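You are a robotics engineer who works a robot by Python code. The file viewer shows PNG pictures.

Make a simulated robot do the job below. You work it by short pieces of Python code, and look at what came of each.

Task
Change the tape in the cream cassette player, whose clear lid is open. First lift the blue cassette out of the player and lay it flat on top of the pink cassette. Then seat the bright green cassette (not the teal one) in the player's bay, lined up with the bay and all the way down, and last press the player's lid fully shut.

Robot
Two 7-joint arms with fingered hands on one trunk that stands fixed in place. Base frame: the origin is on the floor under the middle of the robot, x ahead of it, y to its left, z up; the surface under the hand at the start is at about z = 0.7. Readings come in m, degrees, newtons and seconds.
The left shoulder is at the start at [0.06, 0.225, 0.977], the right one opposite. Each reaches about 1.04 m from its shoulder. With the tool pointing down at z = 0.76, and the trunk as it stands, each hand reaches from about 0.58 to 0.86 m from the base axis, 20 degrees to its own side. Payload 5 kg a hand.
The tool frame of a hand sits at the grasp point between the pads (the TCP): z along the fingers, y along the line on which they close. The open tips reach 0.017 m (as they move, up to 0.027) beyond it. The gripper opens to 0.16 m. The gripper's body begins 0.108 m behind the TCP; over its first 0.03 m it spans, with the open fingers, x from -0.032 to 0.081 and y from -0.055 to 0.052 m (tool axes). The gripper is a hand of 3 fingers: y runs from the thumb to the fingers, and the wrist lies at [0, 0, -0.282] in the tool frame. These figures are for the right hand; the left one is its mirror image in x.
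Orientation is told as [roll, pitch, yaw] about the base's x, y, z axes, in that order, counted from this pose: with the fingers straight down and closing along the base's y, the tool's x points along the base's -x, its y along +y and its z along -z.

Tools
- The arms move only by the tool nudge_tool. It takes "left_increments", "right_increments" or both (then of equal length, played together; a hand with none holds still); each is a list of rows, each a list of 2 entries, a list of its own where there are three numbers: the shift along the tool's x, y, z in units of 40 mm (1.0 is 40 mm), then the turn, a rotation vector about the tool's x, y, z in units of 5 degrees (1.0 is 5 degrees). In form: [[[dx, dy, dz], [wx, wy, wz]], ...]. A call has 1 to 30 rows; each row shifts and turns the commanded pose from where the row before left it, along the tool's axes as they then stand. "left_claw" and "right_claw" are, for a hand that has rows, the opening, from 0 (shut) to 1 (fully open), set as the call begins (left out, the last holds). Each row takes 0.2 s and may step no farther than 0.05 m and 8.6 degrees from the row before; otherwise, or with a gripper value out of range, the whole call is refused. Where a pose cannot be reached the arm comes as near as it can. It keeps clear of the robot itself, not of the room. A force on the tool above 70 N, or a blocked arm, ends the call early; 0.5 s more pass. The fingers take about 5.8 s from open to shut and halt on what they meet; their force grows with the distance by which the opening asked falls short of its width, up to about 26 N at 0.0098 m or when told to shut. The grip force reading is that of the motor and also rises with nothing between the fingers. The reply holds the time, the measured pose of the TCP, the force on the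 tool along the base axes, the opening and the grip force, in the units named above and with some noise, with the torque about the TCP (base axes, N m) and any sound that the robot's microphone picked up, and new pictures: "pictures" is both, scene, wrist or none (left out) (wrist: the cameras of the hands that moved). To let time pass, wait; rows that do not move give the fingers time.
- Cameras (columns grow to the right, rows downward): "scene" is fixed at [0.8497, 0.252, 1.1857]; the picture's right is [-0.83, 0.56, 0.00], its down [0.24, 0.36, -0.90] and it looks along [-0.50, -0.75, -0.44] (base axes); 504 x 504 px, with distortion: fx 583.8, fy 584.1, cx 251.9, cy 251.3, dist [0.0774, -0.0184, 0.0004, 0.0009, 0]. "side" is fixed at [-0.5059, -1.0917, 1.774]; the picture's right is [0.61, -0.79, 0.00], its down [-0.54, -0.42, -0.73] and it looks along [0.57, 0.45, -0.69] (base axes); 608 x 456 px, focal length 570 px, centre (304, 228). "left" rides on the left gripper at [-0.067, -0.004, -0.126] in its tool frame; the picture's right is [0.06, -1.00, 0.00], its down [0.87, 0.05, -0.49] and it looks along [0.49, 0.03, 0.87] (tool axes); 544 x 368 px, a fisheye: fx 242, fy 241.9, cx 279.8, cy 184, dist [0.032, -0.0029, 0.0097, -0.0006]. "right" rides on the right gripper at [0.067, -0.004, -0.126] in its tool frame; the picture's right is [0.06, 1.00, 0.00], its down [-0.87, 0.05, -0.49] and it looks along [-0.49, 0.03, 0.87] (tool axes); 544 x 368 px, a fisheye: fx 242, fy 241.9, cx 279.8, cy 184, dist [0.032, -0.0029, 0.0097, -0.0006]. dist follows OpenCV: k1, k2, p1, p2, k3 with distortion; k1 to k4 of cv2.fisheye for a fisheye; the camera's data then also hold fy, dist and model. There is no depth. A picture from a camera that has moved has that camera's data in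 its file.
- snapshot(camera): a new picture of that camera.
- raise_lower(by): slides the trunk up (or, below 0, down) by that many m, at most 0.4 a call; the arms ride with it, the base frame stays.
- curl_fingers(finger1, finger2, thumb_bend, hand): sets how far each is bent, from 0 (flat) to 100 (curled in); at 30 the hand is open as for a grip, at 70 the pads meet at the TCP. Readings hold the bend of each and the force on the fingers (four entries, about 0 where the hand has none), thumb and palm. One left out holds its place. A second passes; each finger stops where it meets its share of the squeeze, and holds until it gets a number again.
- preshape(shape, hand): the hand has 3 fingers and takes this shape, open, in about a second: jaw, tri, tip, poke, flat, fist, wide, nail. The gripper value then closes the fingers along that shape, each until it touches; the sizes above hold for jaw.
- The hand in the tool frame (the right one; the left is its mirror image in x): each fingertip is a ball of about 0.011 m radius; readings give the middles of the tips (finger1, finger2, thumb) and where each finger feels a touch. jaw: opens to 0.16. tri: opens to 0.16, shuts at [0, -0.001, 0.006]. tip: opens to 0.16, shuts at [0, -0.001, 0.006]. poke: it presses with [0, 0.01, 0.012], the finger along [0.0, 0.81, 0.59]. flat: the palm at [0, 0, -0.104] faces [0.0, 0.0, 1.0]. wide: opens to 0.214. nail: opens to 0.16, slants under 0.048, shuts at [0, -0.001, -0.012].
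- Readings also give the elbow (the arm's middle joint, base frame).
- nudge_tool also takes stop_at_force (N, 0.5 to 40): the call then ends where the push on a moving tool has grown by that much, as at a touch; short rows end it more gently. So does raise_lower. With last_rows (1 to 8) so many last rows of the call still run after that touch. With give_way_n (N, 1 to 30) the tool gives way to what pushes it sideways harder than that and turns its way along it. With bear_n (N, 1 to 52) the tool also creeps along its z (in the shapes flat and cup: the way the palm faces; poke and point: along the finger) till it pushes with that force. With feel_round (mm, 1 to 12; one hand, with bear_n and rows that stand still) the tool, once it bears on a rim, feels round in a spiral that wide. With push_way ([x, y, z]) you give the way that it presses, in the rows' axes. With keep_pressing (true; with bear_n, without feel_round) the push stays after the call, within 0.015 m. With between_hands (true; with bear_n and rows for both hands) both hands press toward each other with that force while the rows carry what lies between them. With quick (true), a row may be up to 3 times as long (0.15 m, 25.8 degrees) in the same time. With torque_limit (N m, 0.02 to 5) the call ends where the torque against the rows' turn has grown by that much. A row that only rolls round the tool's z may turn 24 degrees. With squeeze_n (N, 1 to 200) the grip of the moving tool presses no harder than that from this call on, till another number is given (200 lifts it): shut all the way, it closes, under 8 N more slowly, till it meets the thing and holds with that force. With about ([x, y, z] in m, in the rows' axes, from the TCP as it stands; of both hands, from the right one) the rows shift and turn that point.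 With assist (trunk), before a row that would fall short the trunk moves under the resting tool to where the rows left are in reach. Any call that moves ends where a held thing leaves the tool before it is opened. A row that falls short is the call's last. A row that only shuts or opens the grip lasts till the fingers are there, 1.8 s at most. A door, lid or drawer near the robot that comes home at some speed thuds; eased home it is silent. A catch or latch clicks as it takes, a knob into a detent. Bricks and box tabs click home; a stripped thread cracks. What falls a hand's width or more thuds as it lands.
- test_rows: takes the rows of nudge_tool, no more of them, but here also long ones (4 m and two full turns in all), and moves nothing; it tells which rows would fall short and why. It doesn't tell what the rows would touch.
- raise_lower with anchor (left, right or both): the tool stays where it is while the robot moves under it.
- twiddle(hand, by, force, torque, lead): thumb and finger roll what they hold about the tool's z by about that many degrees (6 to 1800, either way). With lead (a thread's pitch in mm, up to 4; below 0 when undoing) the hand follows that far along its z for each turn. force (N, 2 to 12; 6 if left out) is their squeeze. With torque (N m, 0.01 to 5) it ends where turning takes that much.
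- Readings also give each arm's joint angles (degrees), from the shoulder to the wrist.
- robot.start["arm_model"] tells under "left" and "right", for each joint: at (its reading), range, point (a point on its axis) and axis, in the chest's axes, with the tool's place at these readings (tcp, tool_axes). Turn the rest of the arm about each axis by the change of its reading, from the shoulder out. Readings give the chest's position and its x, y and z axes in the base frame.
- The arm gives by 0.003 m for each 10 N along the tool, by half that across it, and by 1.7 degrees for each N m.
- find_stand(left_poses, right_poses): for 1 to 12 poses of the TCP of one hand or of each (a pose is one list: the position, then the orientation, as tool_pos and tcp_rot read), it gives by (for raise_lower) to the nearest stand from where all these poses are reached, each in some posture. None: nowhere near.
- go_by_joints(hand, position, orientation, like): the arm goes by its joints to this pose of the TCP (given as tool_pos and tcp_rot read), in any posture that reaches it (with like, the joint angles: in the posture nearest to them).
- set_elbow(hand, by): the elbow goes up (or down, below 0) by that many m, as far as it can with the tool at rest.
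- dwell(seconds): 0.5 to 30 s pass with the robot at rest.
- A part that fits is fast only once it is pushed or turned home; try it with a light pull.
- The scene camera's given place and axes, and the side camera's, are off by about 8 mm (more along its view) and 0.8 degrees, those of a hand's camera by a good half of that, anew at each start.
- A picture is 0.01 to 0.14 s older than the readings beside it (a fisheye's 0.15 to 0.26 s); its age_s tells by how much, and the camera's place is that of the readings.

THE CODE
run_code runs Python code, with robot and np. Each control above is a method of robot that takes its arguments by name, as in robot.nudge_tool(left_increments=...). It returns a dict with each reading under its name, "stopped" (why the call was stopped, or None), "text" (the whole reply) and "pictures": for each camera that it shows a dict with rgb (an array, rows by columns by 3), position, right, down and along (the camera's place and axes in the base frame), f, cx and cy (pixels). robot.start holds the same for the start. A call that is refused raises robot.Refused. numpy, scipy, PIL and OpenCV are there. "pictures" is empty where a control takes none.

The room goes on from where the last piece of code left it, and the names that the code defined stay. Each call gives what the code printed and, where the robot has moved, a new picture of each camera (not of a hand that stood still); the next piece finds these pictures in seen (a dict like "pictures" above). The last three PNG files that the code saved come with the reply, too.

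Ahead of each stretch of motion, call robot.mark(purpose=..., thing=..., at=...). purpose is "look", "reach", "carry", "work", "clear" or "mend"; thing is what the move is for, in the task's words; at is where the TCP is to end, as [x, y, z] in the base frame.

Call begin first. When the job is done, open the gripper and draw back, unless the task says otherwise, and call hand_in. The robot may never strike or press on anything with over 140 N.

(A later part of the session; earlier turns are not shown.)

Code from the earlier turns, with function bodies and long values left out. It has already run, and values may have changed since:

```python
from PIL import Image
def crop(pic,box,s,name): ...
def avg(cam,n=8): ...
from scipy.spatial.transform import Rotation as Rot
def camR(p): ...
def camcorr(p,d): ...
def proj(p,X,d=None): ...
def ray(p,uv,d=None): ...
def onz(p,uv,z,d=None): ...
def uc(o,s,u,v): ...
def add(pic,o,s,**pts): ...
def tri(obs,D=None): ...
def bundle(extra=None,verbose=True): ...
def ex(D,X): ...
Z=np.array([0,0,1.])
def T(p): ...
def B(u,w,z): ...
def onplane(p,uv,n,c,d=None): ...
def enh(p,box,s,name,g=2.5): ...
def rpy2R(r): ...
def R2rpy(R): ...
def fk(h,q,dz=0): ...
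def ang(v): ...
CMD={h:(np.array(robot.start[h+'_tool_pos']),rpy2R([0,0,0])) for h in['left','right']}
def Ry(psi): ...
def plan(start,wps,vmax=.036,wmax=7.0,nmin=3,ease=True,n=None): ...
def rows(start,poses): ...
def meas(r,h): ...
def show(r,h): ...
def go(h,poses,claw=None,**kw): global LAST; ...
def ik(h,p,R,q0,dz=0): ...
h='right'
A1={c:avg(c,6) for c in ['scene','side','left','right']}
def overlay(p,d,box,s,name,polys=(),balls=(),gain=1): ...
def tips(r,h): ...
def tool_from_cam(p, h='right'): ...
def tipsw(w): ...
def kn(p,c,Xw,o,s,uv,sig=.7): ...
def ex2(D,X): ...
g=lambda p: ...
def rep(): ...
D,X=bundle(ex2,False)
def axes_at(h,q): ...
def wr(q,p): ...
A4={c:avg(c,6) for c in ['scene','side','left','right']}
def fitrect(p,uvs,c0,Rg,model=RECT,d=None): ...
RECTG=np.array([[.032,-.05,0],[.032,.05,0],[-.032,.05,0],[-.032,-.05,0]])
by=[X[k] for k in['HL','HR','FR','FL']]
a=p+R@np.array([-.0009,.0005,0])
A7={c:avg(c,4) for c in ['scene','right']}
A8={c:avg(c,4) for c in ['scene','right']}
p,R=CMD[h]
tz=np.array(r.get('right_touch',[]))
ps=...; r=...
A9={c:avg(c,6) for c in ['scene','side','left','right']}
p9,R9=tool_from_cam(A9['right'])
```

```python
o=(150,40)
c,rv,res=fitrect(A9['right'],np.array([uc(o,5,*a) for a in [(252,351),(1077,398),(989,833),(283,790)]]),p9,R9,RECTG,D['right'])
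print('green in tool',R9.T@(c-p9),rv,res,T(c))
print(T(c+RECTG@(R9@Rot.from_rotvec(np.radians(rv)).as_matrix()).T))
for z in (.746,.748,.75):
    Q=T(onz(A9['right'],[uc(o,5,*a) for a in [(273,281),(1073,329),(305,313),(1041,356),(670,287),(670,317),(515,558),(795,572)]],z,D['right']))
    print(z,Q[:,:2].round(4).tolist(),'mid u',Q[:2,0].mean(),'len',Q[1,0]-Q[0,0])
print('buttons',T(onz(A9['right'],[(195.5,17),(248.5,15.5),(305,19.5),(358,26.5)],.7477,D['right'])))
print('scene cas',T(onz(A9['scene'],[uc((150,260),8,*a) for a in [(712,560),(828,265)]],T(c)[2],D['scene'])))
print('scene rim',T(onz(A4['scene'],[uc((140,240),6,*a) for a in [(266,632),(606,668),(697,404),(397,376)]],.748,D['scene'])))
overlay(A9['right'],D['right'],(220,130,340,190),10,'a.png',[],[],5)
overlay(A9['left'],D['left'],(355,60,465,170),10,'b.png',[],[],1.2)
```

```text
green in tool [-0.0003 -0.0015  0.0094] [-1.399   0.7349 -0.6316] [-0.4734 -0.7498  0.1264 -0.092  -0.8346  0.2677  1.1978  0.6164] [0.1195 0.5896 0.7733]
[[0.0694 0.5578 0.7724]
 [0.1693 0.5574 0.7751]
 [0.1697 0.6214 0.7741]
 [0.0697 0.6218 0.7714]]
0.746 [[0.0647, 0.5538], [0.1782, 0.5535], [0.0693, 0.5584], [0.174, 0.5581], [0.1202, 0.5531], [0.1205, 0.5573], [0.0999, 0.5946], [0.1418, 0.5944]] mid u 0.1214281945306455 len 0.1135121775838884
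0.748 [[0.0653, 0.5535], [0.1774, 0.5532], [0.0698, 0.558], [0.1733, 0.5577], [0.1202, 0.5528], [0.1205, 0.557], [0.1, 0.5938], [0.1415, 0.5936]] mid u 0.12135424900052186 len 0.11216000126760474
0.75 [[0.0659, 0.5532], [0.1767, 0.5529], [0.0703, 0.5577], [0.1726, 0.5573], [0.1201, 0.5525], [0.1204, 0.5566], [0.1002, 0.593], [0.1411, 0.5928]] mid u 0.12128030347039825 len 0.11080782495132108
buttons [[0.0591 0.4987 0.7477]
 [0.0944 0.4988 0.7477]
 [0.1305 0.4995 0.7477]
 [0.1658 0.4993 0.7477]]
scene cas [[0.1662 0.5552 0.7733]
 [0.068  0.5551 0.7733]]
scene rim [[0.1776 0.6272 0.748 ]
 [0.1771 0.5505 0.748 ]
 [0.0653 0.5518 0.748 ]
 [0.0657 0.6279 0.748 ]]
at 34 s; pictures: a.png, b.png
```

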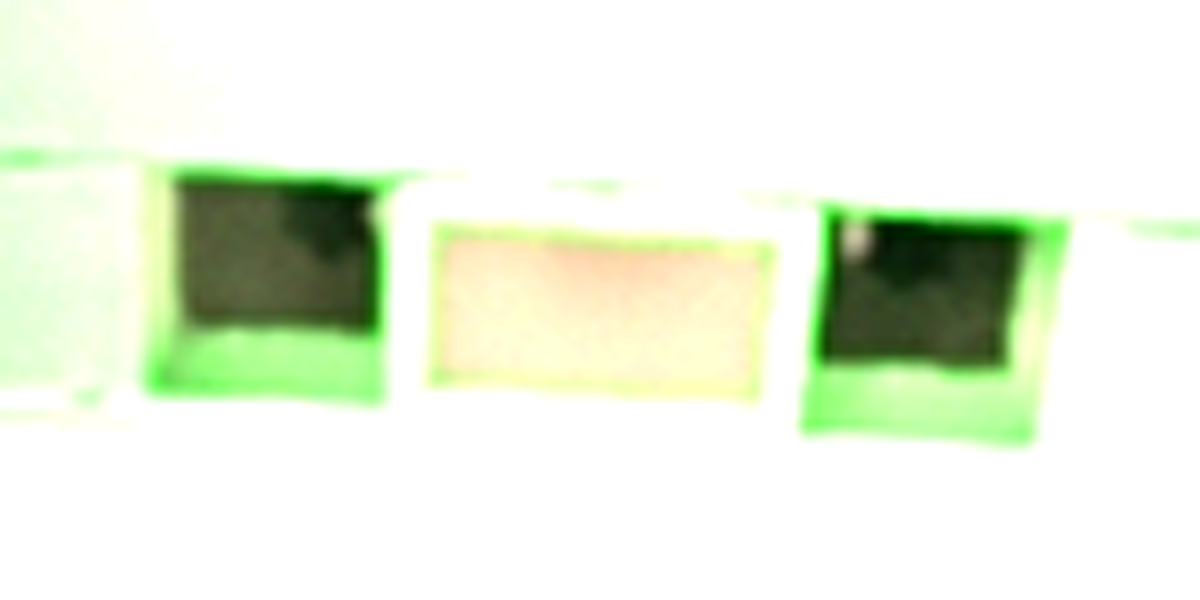

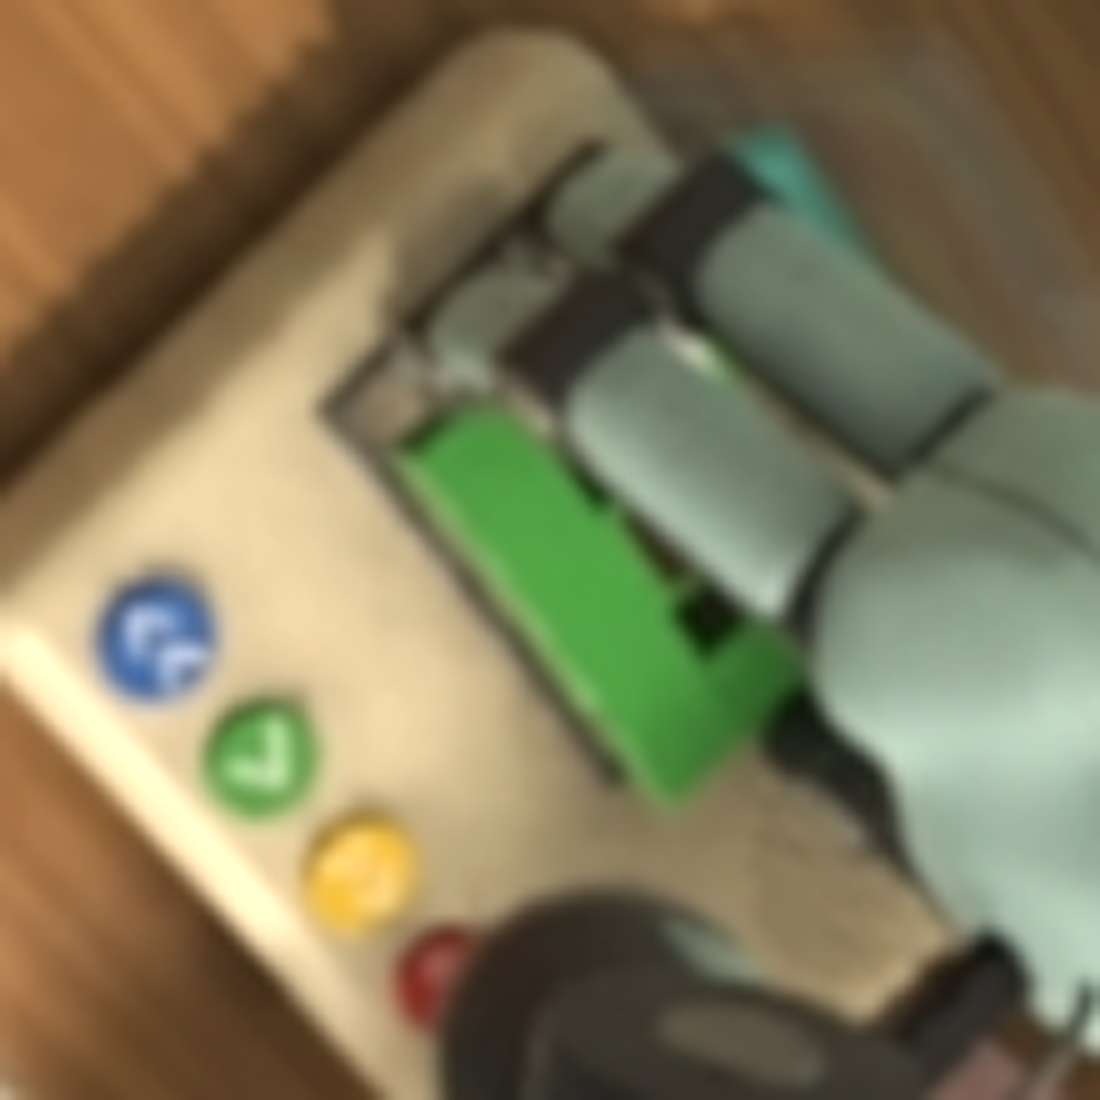

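```python
p,R=CMD[h]
a=p+B(.0018,.0018,0)
ps=[(p+B(.0012,.0012,-.002),R)]+[(a-z*Z,R) for z in (.005,.008,.0105,.0125,.014,.0155,.017,.0185,.02,.0215)]
r=go(h,ps,stop_at_force=4)
A10={c:avg(c,6) for c in ['scene','side','left','right']}
p10,R10=tool_from_cam(A10['right']); print(T(p10),R2rpy(R10))
overlay(A10['right'],D['right'],(150,40,420,230),5,'a.png',[],[],1.5)
overlay(A10['scene'],D['scene'],(150,260,300,380),8,'b.png',[],[],1.2)
```

```text
t 36.8 stopped stopped in row 11 (right hand): the force on the tool changed by as much as was asked; the commanded pose now lies on the row's line, as far along as the tool got
 pos [0.5049, -0.331, 0.7655] T [0.123  0.5911 0.7655] rot [0.2, 0.2, -45.4] cmdT [0.1221 0.5918 0.7615] [  0.   0. -45.]
  contact_force [0.3, -0.1, 2.0]
  torque [0.05, -0.06, -0.05]
  gripper_width 0.0934
  grasp_force 12.5
  finger forces [6.7, 7.0, 0.0, 0.1, 11.8, 0.1]
  fingertips [[0.0151, 0.0571, 0.0063], [-0.0151, 0.0567, 0.0061], [-0.0011, -0.061, 0.0052]]
  joint angles [34.0, 25.9, 31.1, 118.6, -62.8, 55.3, -29.0]
  elbow [0.24, -0.436, 1.269]
 chest [0.007, -0.0109, 0.9803] [0.0067, -0.01, 0.9999] {'right_touch': [[0.0154, 0.0493, 0.0066], [-0.0158, 0.0503, 0.0078], [0.0, -0.0523, 0.0069]], "right joints allow a turn about the tool's z of": [360.0, -140.0], 'stopped in row 11 (right hand)': "the force on the tool changed by as much as was asked; the commanded pose now lies on the row's line, as far along as the tool got"}
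[0.1213 0.5916 0.7653] [  0.3522   0.1817 -45.5181]
at 37 s; pictures: scene, right, side, a.png, b.png
```

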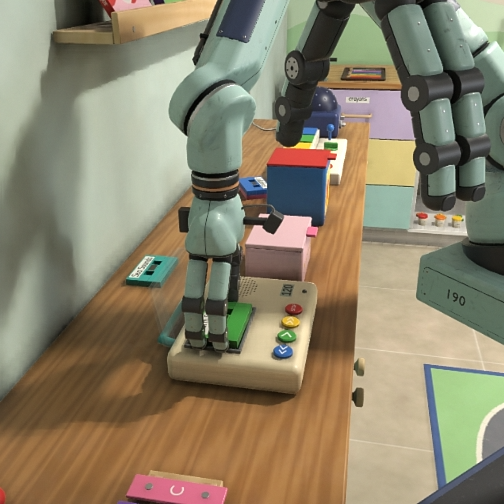

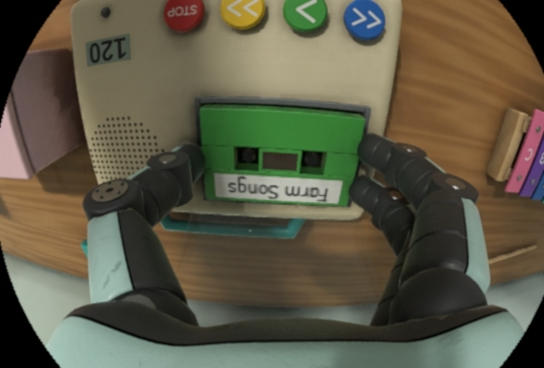

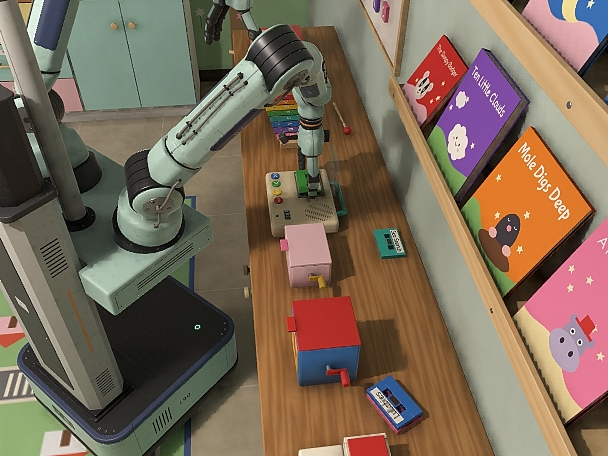

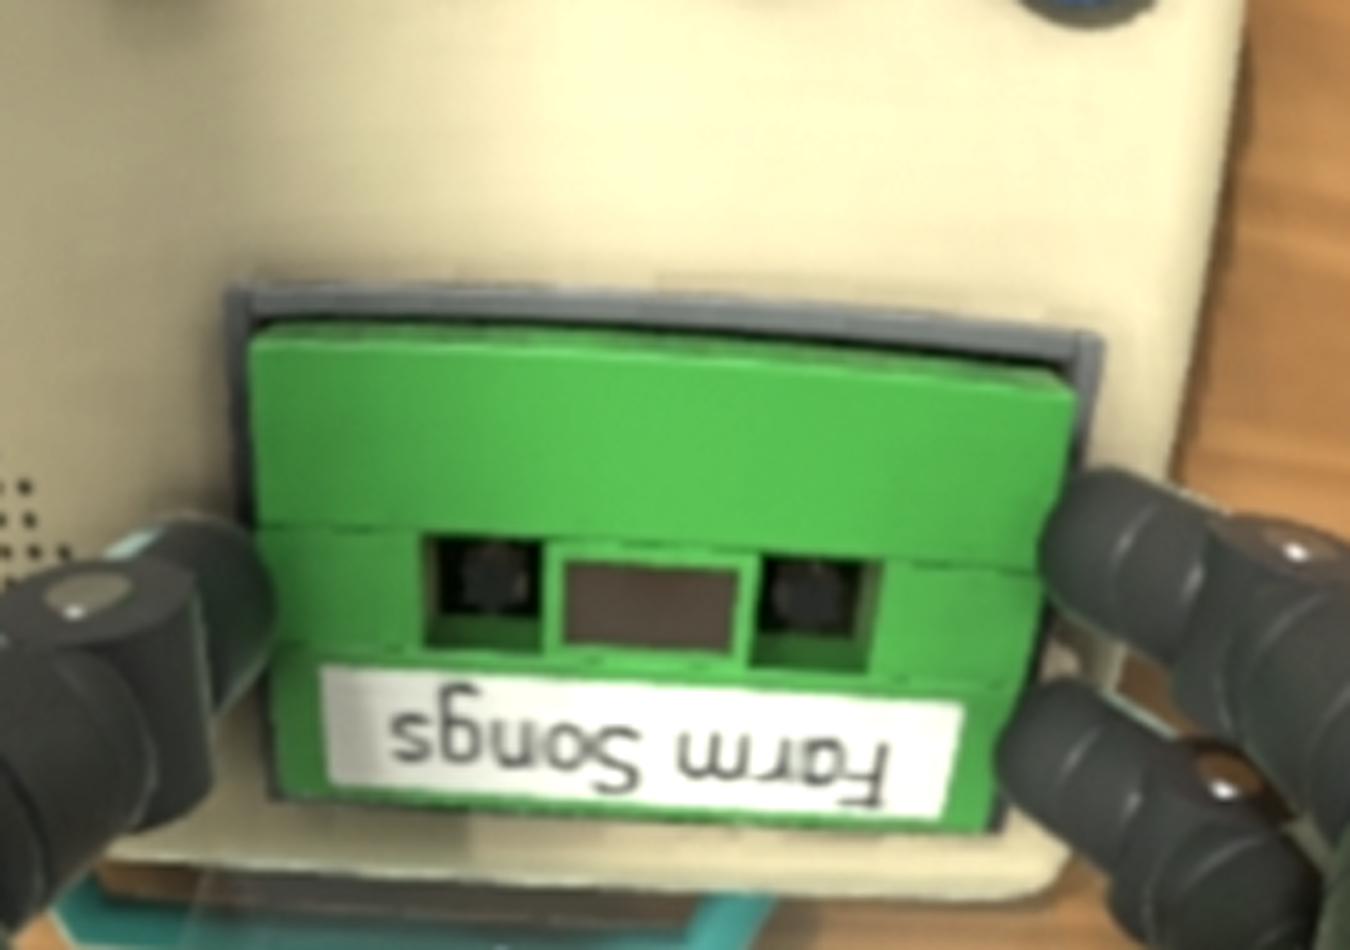

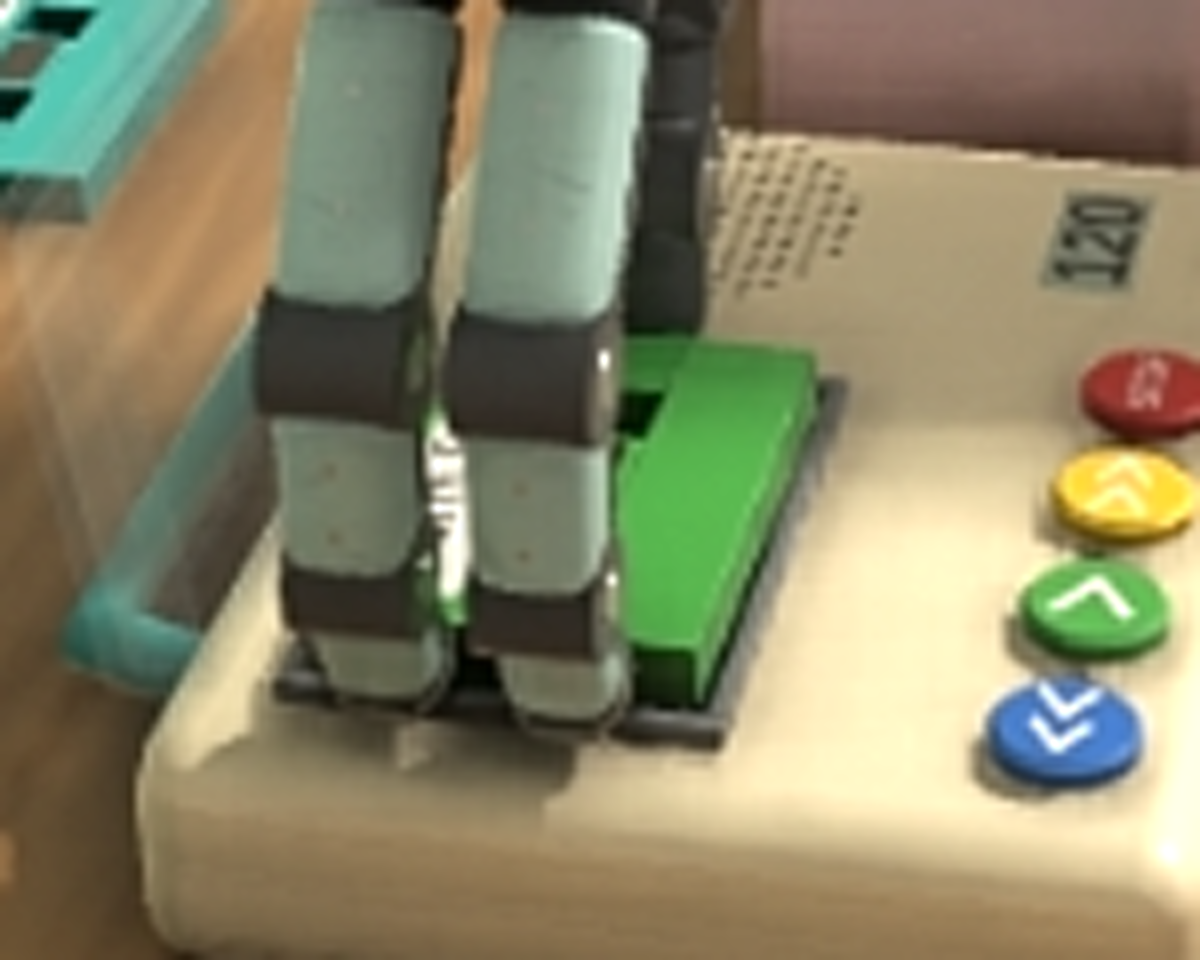

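```python
robot.mark(purpose='clear',thing='bright green cassette',at=(CMD[h][0]+.03*Z).tolist())
r=go(h,[CMD[h]]*2,claw=.70)
A11={c:avg(c,10) for c in ['scene','side','left','right']}
p11,R11=tool_from_cam(A11['right'])
overlay(A11['right'],D['right'],(150,40,420,230),5,'a.png',[],[],1.5)
overlay(A11['scene'],D['scene'],(135,235,285,380),7,'b.png',[],[],1.2)
enh(A11['right'],(150,195,410,335),5,'c.png',3.5)
for nm,s_,l_,r_ in [('ntb',(125,468),(548,150),(620,865)),('ntf',(225,455),(482,172),(685,825)),('ftb',(390,113),(865,735),(140,435)),('ftf',(485,103),(815,770),(195,400))]:
    print(nm,T(tri([('scene0',uc((135,235),9,*s_)),('left0',uc((400,50),11,*l_)),('right0',uc((270,185),12,*r_))],D)))
```

```text
t 38.3 stopped None
 pos [0.5048, -0.3322, 0.7653] T [0.122  0.5918 0.7653] rot [0.1, 0.2, -45.4] cmdT [0.123  0.5911 0.7655] [  0.   0. -45.]
  contact_force [0.7, -0.3, 0.0]
  torque [-0.02, 0.03, 0.02]
  gripper_width 0.1128
  grasp_force 0.0
  finger forces [0.1, 0.0, 0.0, 0.1, 0.0, 0.1]
  fingertips [[0.0147, 0.0678, 0.006], [-0.0156, 0.0669, 0.0061], [0.0, -0.0676, 0.0045]]
  joint angles [33.9, 25.9, 31.0, 118.7, -62.9, 55.4, -28.9]
  elbow [0.242, -0.4374, 1.2705]
 chest [0.0071, -0.0109, 0.9803] [0.0069, -0.01, 0.9999] {'left_mean force': [0.29, -0.03, 0.04], 'right_mean force': [-0.06, -0.51, 0.86], "right joints allow a turn about the tool's z of": [360.0, -140.0]}
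ntb [0.1834 0.6662 0.834 ]
ntf [0.1852 0.6525 0.8349]
ftb [0.0554 0.668  0.8292]
ftf [0.0557 0.6546 0.8306]
at 38 s; pictures: scene, right, side, a.png, b.png, c.png
```

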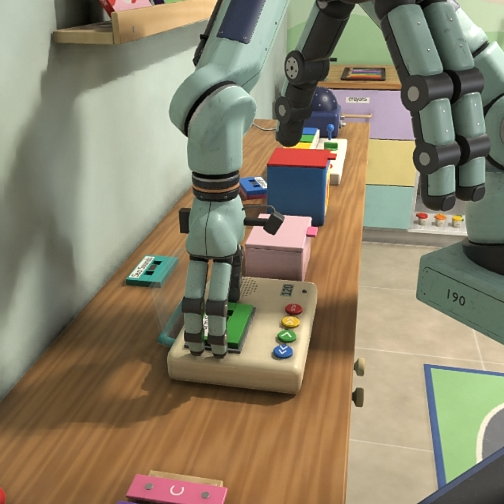

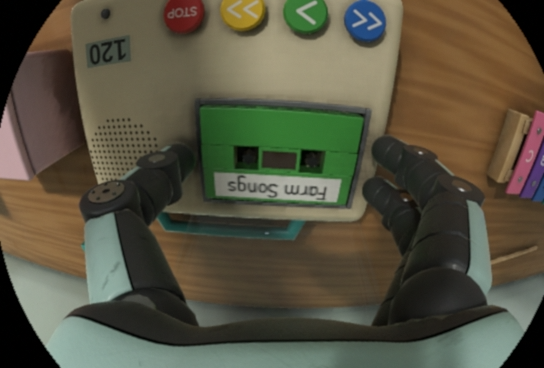

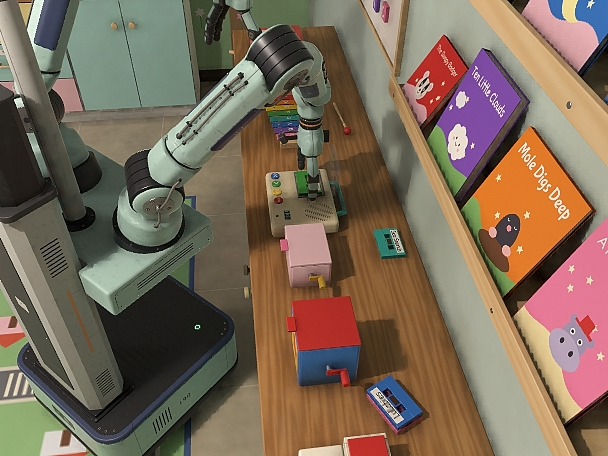

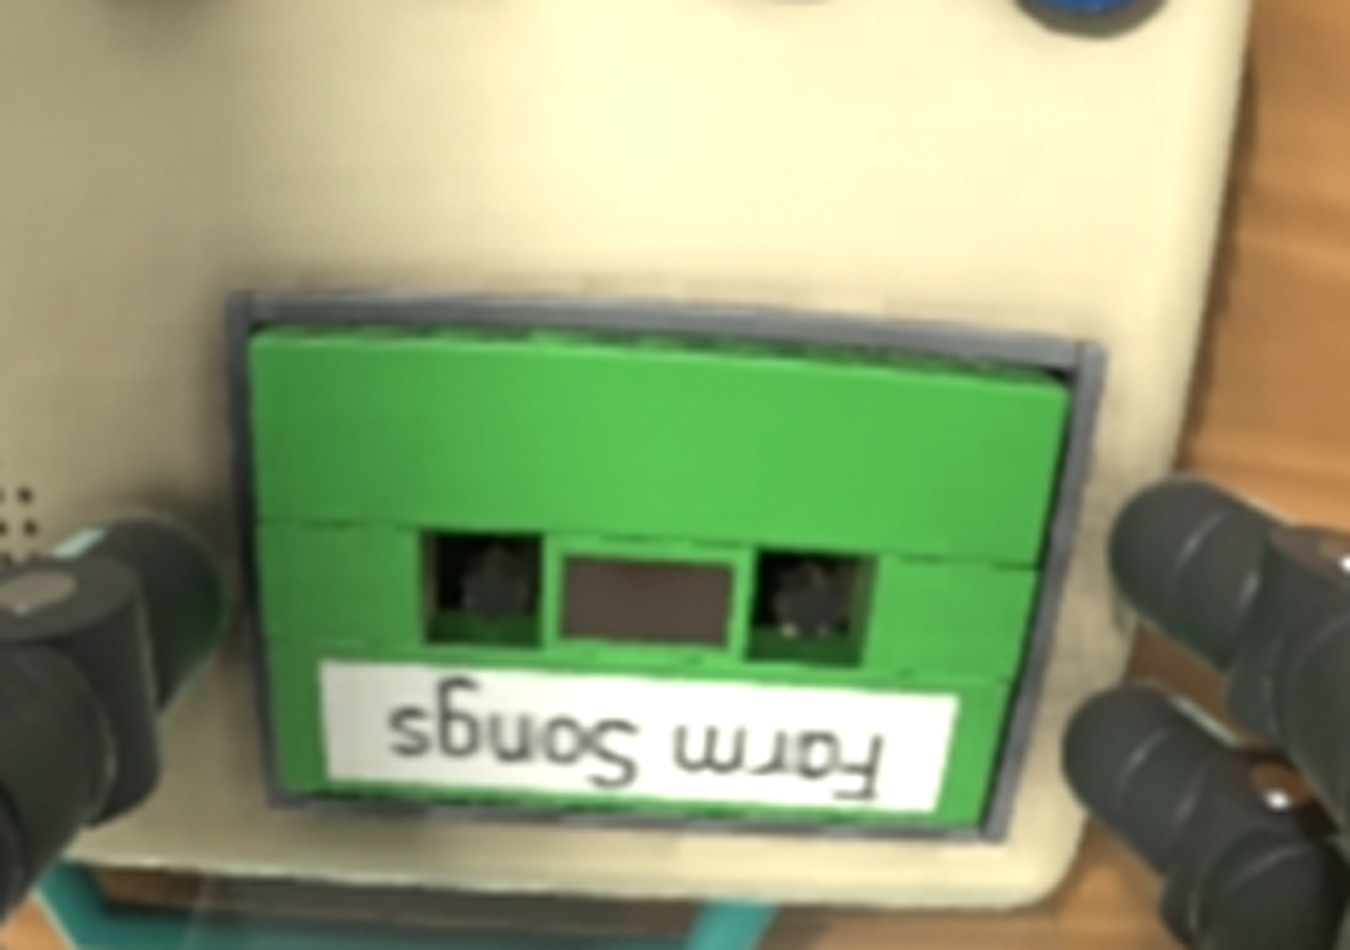

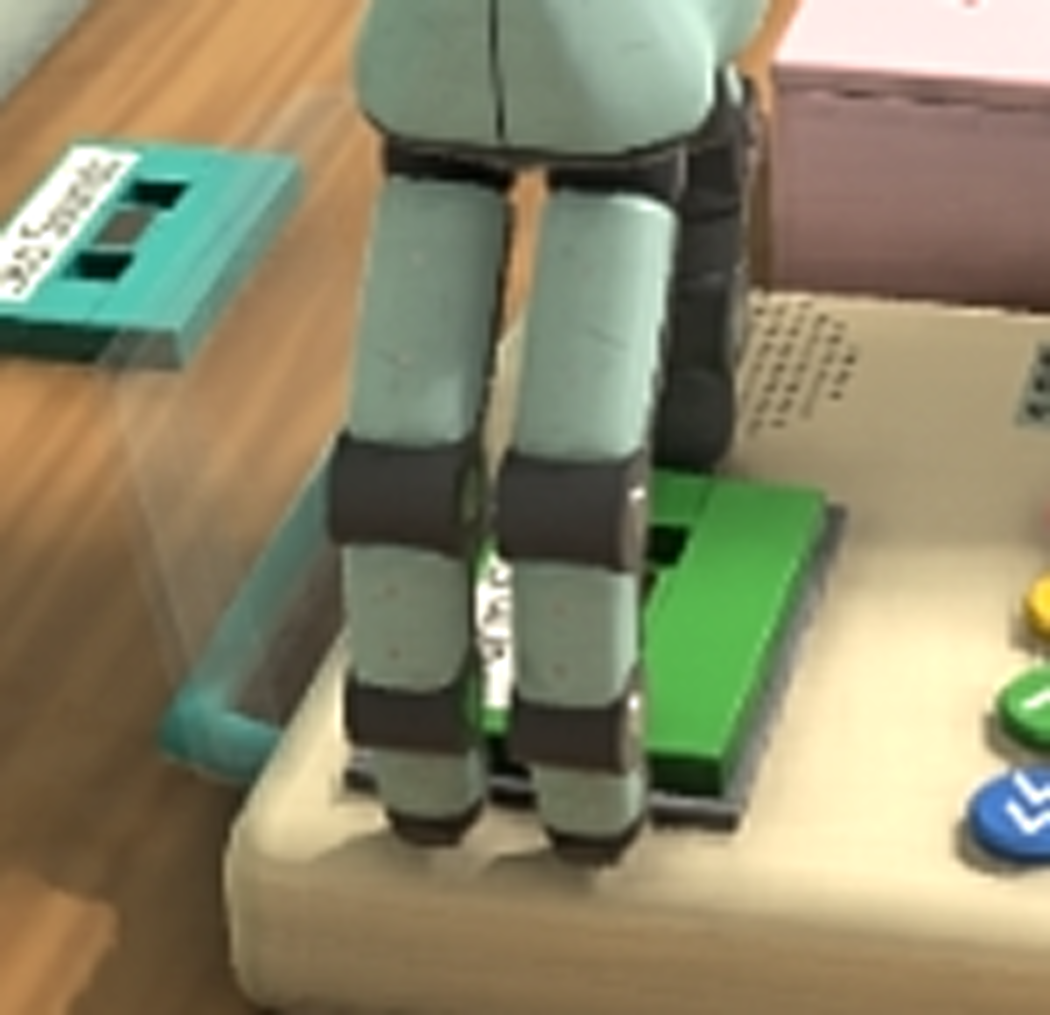

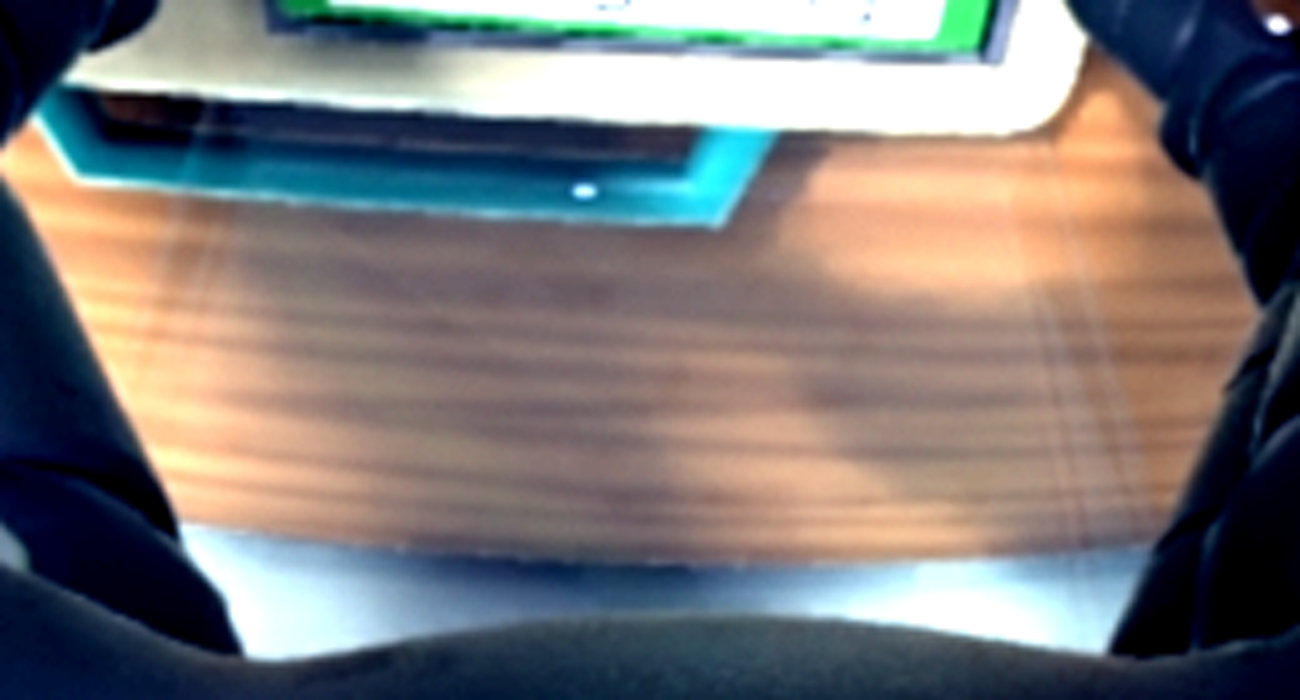

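```python
c,rv,res=fitrect(A11['right'],np.array([uc((150,40),5,*a) for a in [(251,346),(1066,392),(979,824),(283,785)]]),p11,R11,RECTG,D['right'])
print('green',T(c),rv,res)
RIM=RECTG*[.0765/.064,.1125/.1,1]
c2,rv2,res=fitrect(A11['right'],np.array([uc((150,40),5,*a) for a in [(226,293),(1108,343),(1006,842),(266,807)]]),p11,R11,RIM,D['right'])
print('rim',T(c2),rv2,res)
def lid(th,wh=.640,zh=.744,L=.092,t=.016,t0=0,u0=.0595,u1=.1815):
    th=np.radians(th); e=np.array([-np.cos(th),np.sin(th)]); n=np.array([np.sin(th),np.cos(th)])
    q=[np.array([wh,zh])+a*e+b*n for a,b in [(0,t0),(L,t0),(L,t),(0,t)]]
    return [[B(u,*k) for k in q] for u in(u0,u1)]+[[B(u0,*k),B(u1,*k)] for k in q]
enh(A4['scene'],(135,235,225,365),9,'a.png',2)
overlay(A4['scene'],D['scene'],(135,235,225,365),9,'b.png',lid(98),[],1.2)
a_=np.array(Image.open('a.png'));b_=np.array(Image.open('b.png'));Image.fromarray(np.hstack([a_,b_])).save('a.png')
enh(A1['right'],(180,180,400,335),6,'b.png',3)
overlay(A1['right'],D['right'],(180,180,400,335),6,'c.png',lid(98),[],1.4)
```

```text
green [0.1185 0.5906 0.7532] [-0.783   0.4689 -0.533 ] [-0.3153 -0.4999  0.0527 -0.029  -0.4938  0.1658  0.7678  0.3887]
rim [0.1198 0.5913 0.747 ] [-0.1079 -0.9131 -0.5764] [-0.1334 -0.2295 -0.0251  0.002  -0.1711  0.0923  0.3356  0.1466]
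at 38 s; pictures: a.png, b.png, c.png
```

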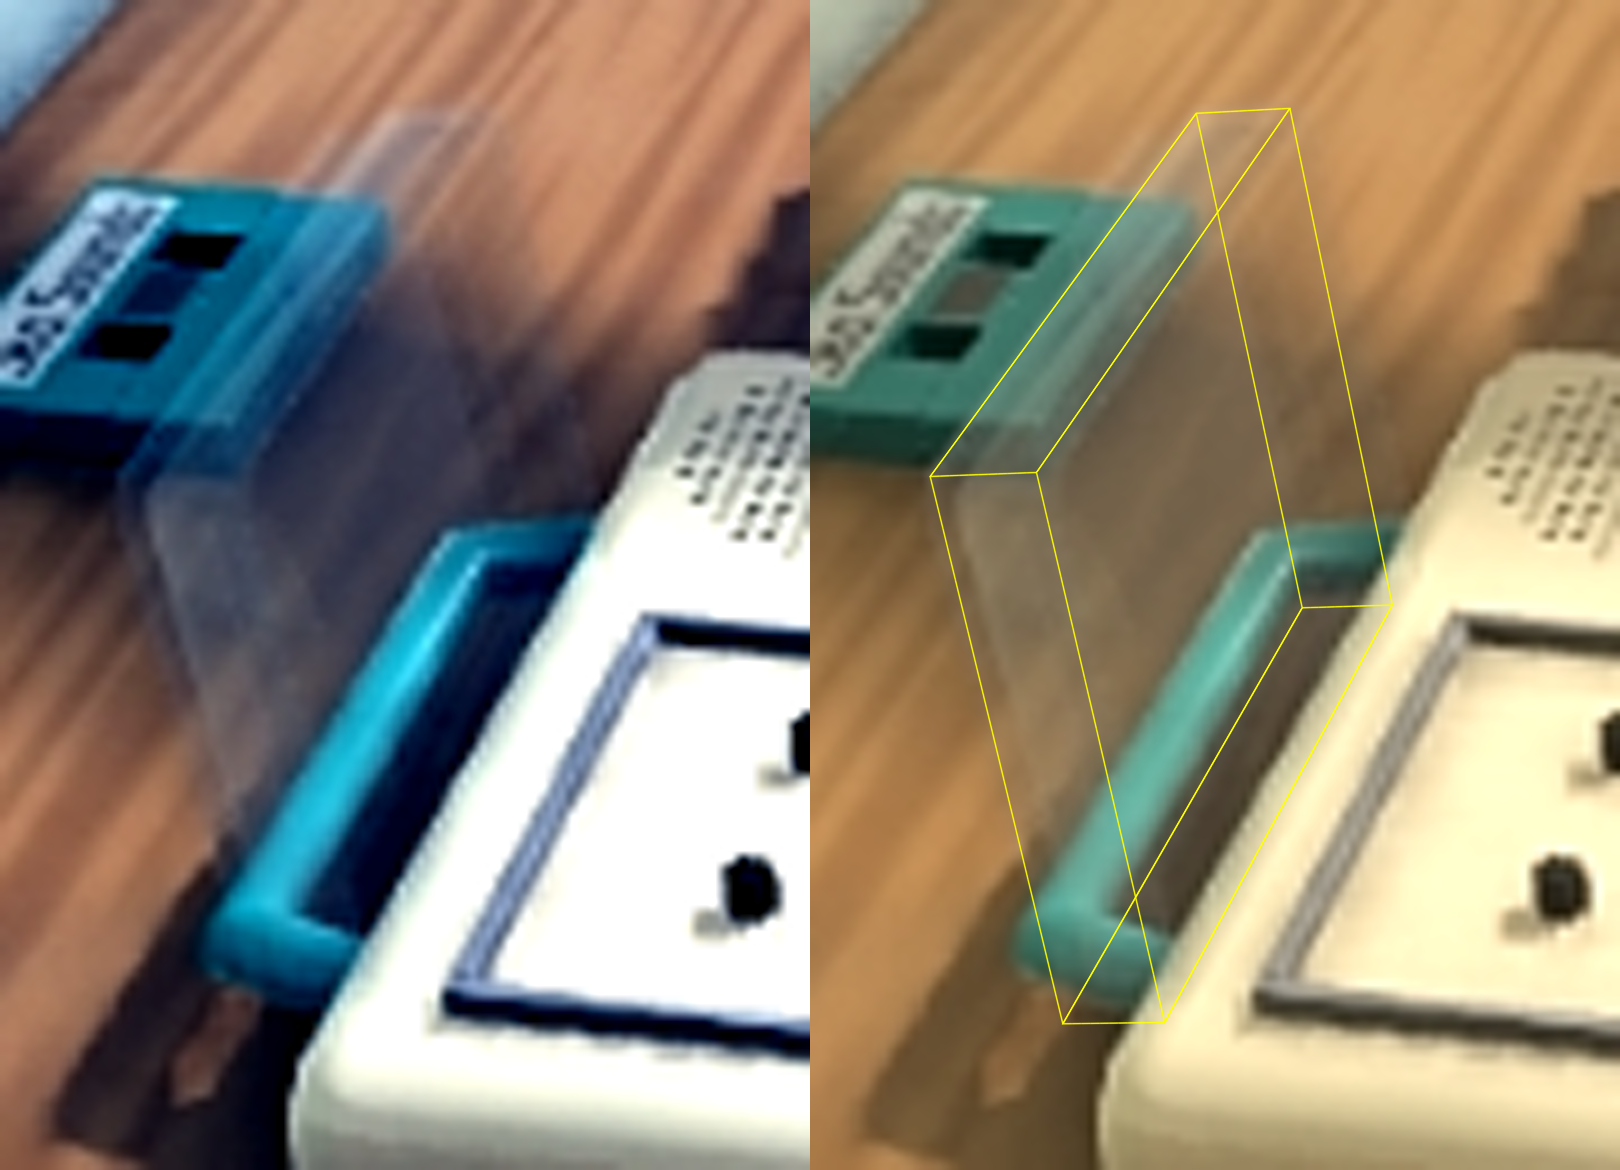

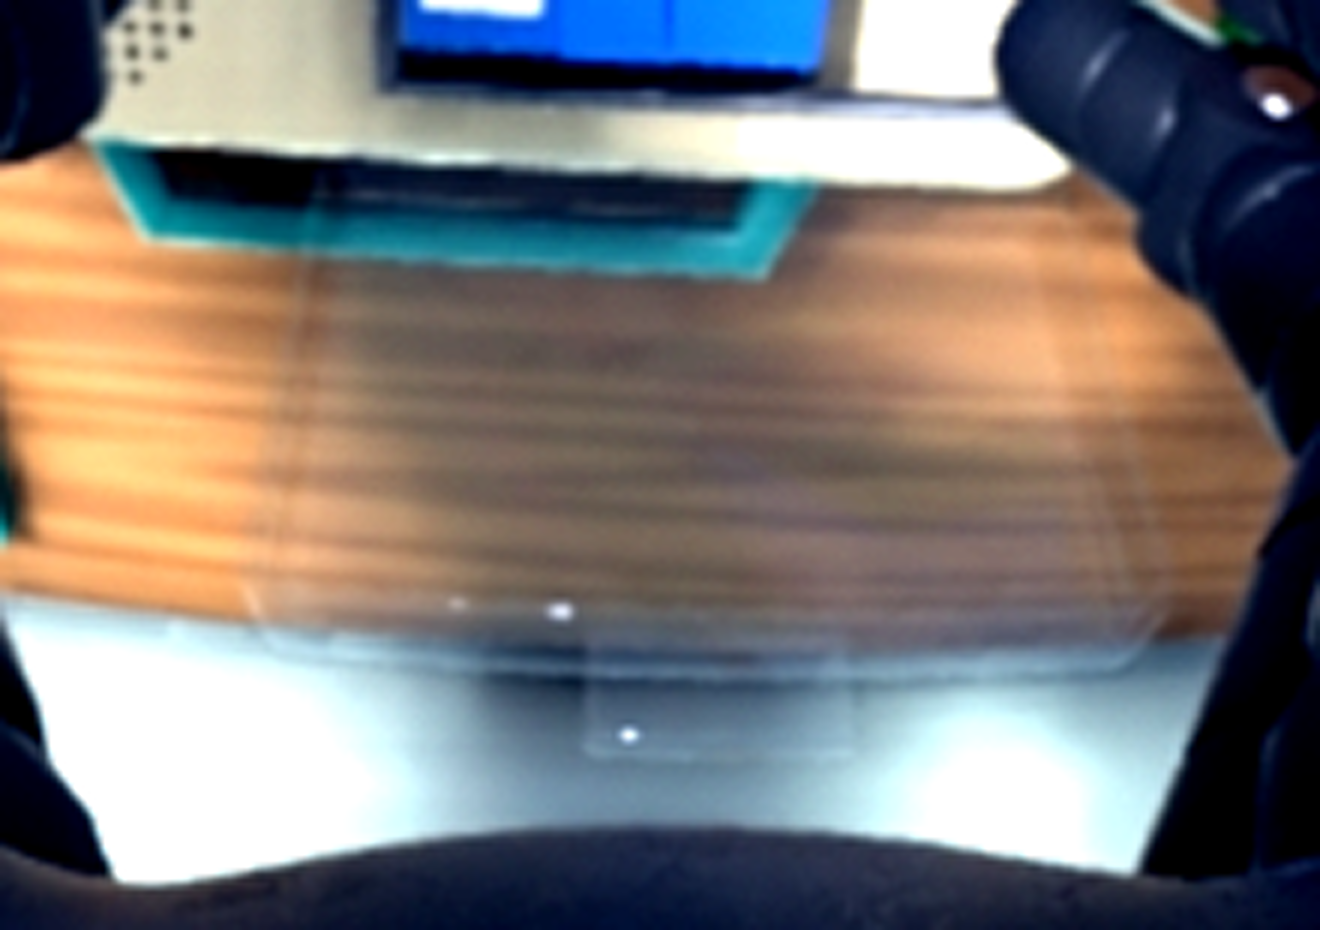

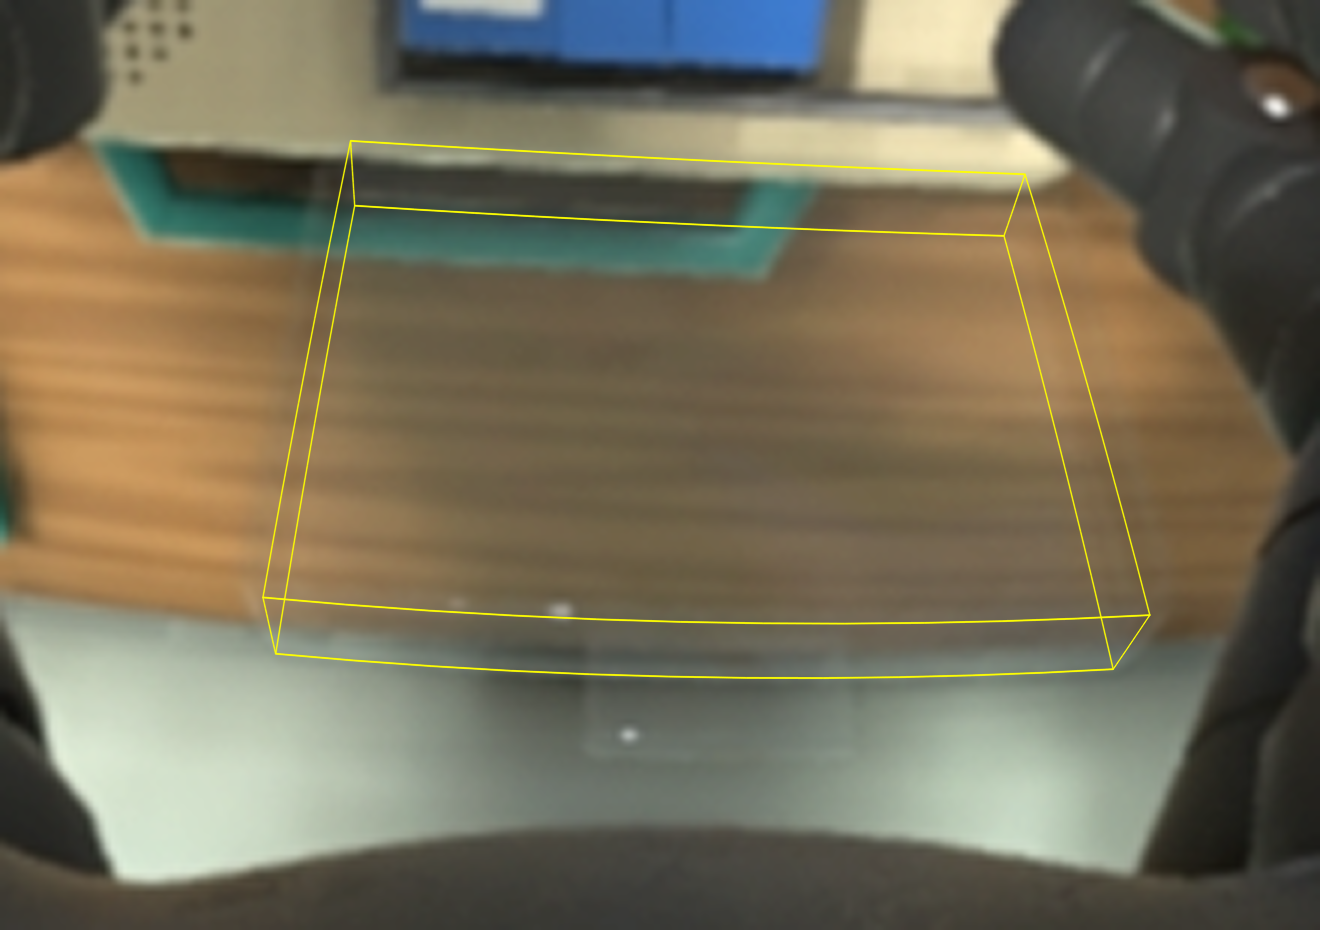

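```python
p,R=CMD[h]
up=[(p+z*Z,R) for z in (.006,.018,.032)]
ps=plan(up[-1],[(B(.118,.598,.86),R),(B(.112,.635,.893),R),(B(.107,.685,.893),R),(B(.105,.709,.865),R),(B(.105,.711,.822),R)],vmax=.024)
q=np.array(r['right_joint angles']); dmin=9
for pp,RR in up+ps:
    q,e=ik(h,pp-[.007,-.011,0],RR,q); pts=fk(h,q)[2]+[.007,-.011,0]
    S=T(np.vstack([np.linspace(pts[3],pts[5],20),np.linspace(pts[5],pp,20)]))
    d=np.linalg.norm(S-np.clip(S,[-1.5,.75,1.1],[.005,.85,1.5]),axis=1).min(); dmin=min(dmin,d)
    print(T(pp),round(d,3),T(pts[3]))
tr_=robot.test_rows(right_increments=rows(CMD[h],up+ps))['text']; print(tr_)
if dmin>.085 and 'every row' in tr_:
    r=go(h,up)
    robot.mark(purpose='reach',thing="player's lid",at=ps[-1][0].tolist())
    r=go(h,ps+[ps[-1]],claw=.25)
    A12={c:avg(c,6) for c in ['scene','side','left','right']}
    overlay(A12['right'],D['right'],(130,0,430,240),4,'a.png',lid(98,u0=.056,u1=.184),[],1.3)
    overlay(A12['scene'],D['scene'],(80,200,290,380),6,'b.png',[],[],1.2)
```

```text
[0.123  0.5911 0.7715] 0.191 [-0.1403  0.4907  1.2699]
[0.123  0.5911 0.7835] 0.191 [-0.1431  0.4845  1.2755]
[0.123  0.5911 0.7975] 0.192 [-0.1462  0.4773  1.2816]
[0.1227 0.5911 0.8028] 0.193 [-0.1475  0.4744  1.2839]
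[0.1218 0.5917 0.8182] 0.193 [-0.151   0.4664  1.2903]
[0.12   0.5943 0.8412] 0.191 [-0.1558  0.4548  1.2987]
[0.1179 0.5983 0.8609] 0.188 [-0.1594  0.4459  1.3047]
[0.1152 0.6117 0.8807] 0.176 [-0.1616  0.4421  1.3072]
[0.1123 0.6325 0.8928] 0.158 [-0.1614  0.4465  1.3041]
[0.1098 0.655  0.893 ] 0.139 [-0.1593  0.4572  1.2965]
[0.1075 0.6788 0.893 ] 0.12 [-0.1562  0.4689  1.2876]
[0.1059 0.698  0.8854] 0.105 [-0.153   0.4809  1.2777]
[0.105  0.7092 0.8635] 0.096 [-0.1503  0.4935  1.2663]
[0.105  0.7106 0.8417] 0.094 [-0.149   0.5017  1.2584]
[0.105  0.711  0.8271] 0.093 [-0.1481  0.5071  1.2529]
[0.105 0.711 0.822] 0.093 [-0.1477  0.5089  1.2509]
every row is in reach
right fingertips at the last pose, as now bent (base frame): [[0.613, -0.371, 0.816], [0.635, -0.393, 0.816], [0.528, -0.477, 0.817]]
t 39.3 stopped None
 pos [0.503, -0.3327, 0.7983] T [0.1204 0.5909 0.7983] rot [0.1, 0.1, -45.4] cmdT [0.123  0.5911 0.7975] [  0.   0. -45.]
  contact_force [-0.3, 0.4, -0.6]
  torque [-0.02, -0.02, 0.0]
  gripper_width 0.1124
  grasp_force 0.1
  finger forces [0.0, 0.0, 0.1, 0.0, 0.1, 0.0]
  fingertips [[0.0147, 0.0678, 0.006], [-0.0156, 0.0669, 0.0061], [0.0, -0.0676, 0.0045]]
  joint angles [34.1, 22.5, 32.6, 117.7, -59.6, 59.0, -33.3]
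  elbow [0.2251, -0.4277, 1.2876]
 chest [0.007, -0.0108, 0.9803] [0.0067, -0.0099, 0.9999] {"right joints allow a turn about the tool's z of": [220.0, -140.0]}
t 42.3 stopped None
 pos [0.577, -0.4293, 0.8201] T [0.1044 0.7116 0.8201] rot [0.0, 0.1, -44.9] cmdT [0.105 0.711 0.822] [  0.   0. -45.]
  contact_force [0.0, -0.5, -1.0]
  torque [-0.03, -0.02, -0.01]
  gripper_width 0.04
  grasp_force 0.1
  finger forces [0.0, 0.0, 0.0, 0.0, 0.1, 0.0]
  fingertips [[0.0157, 0.0295, 0.006], [-0.0152, 0.0306, 0.0061], [0.0008, -0.0325, 0.0045]]
  joint angles [37.6, 28.4, 30.9, 96.9, -60.0, 71.4, -54.3]
  elbow [0.2483, -0.4516, 1.2528]
 chest [0.0066, -0.0093, 0.9796] [0.0069, -0.01, 0.9999] {"right joints allow a turn about the tool's z of": [240.0, -120.0]}
at 42 s; pictures: scene, right, side, a.png, b.png
```

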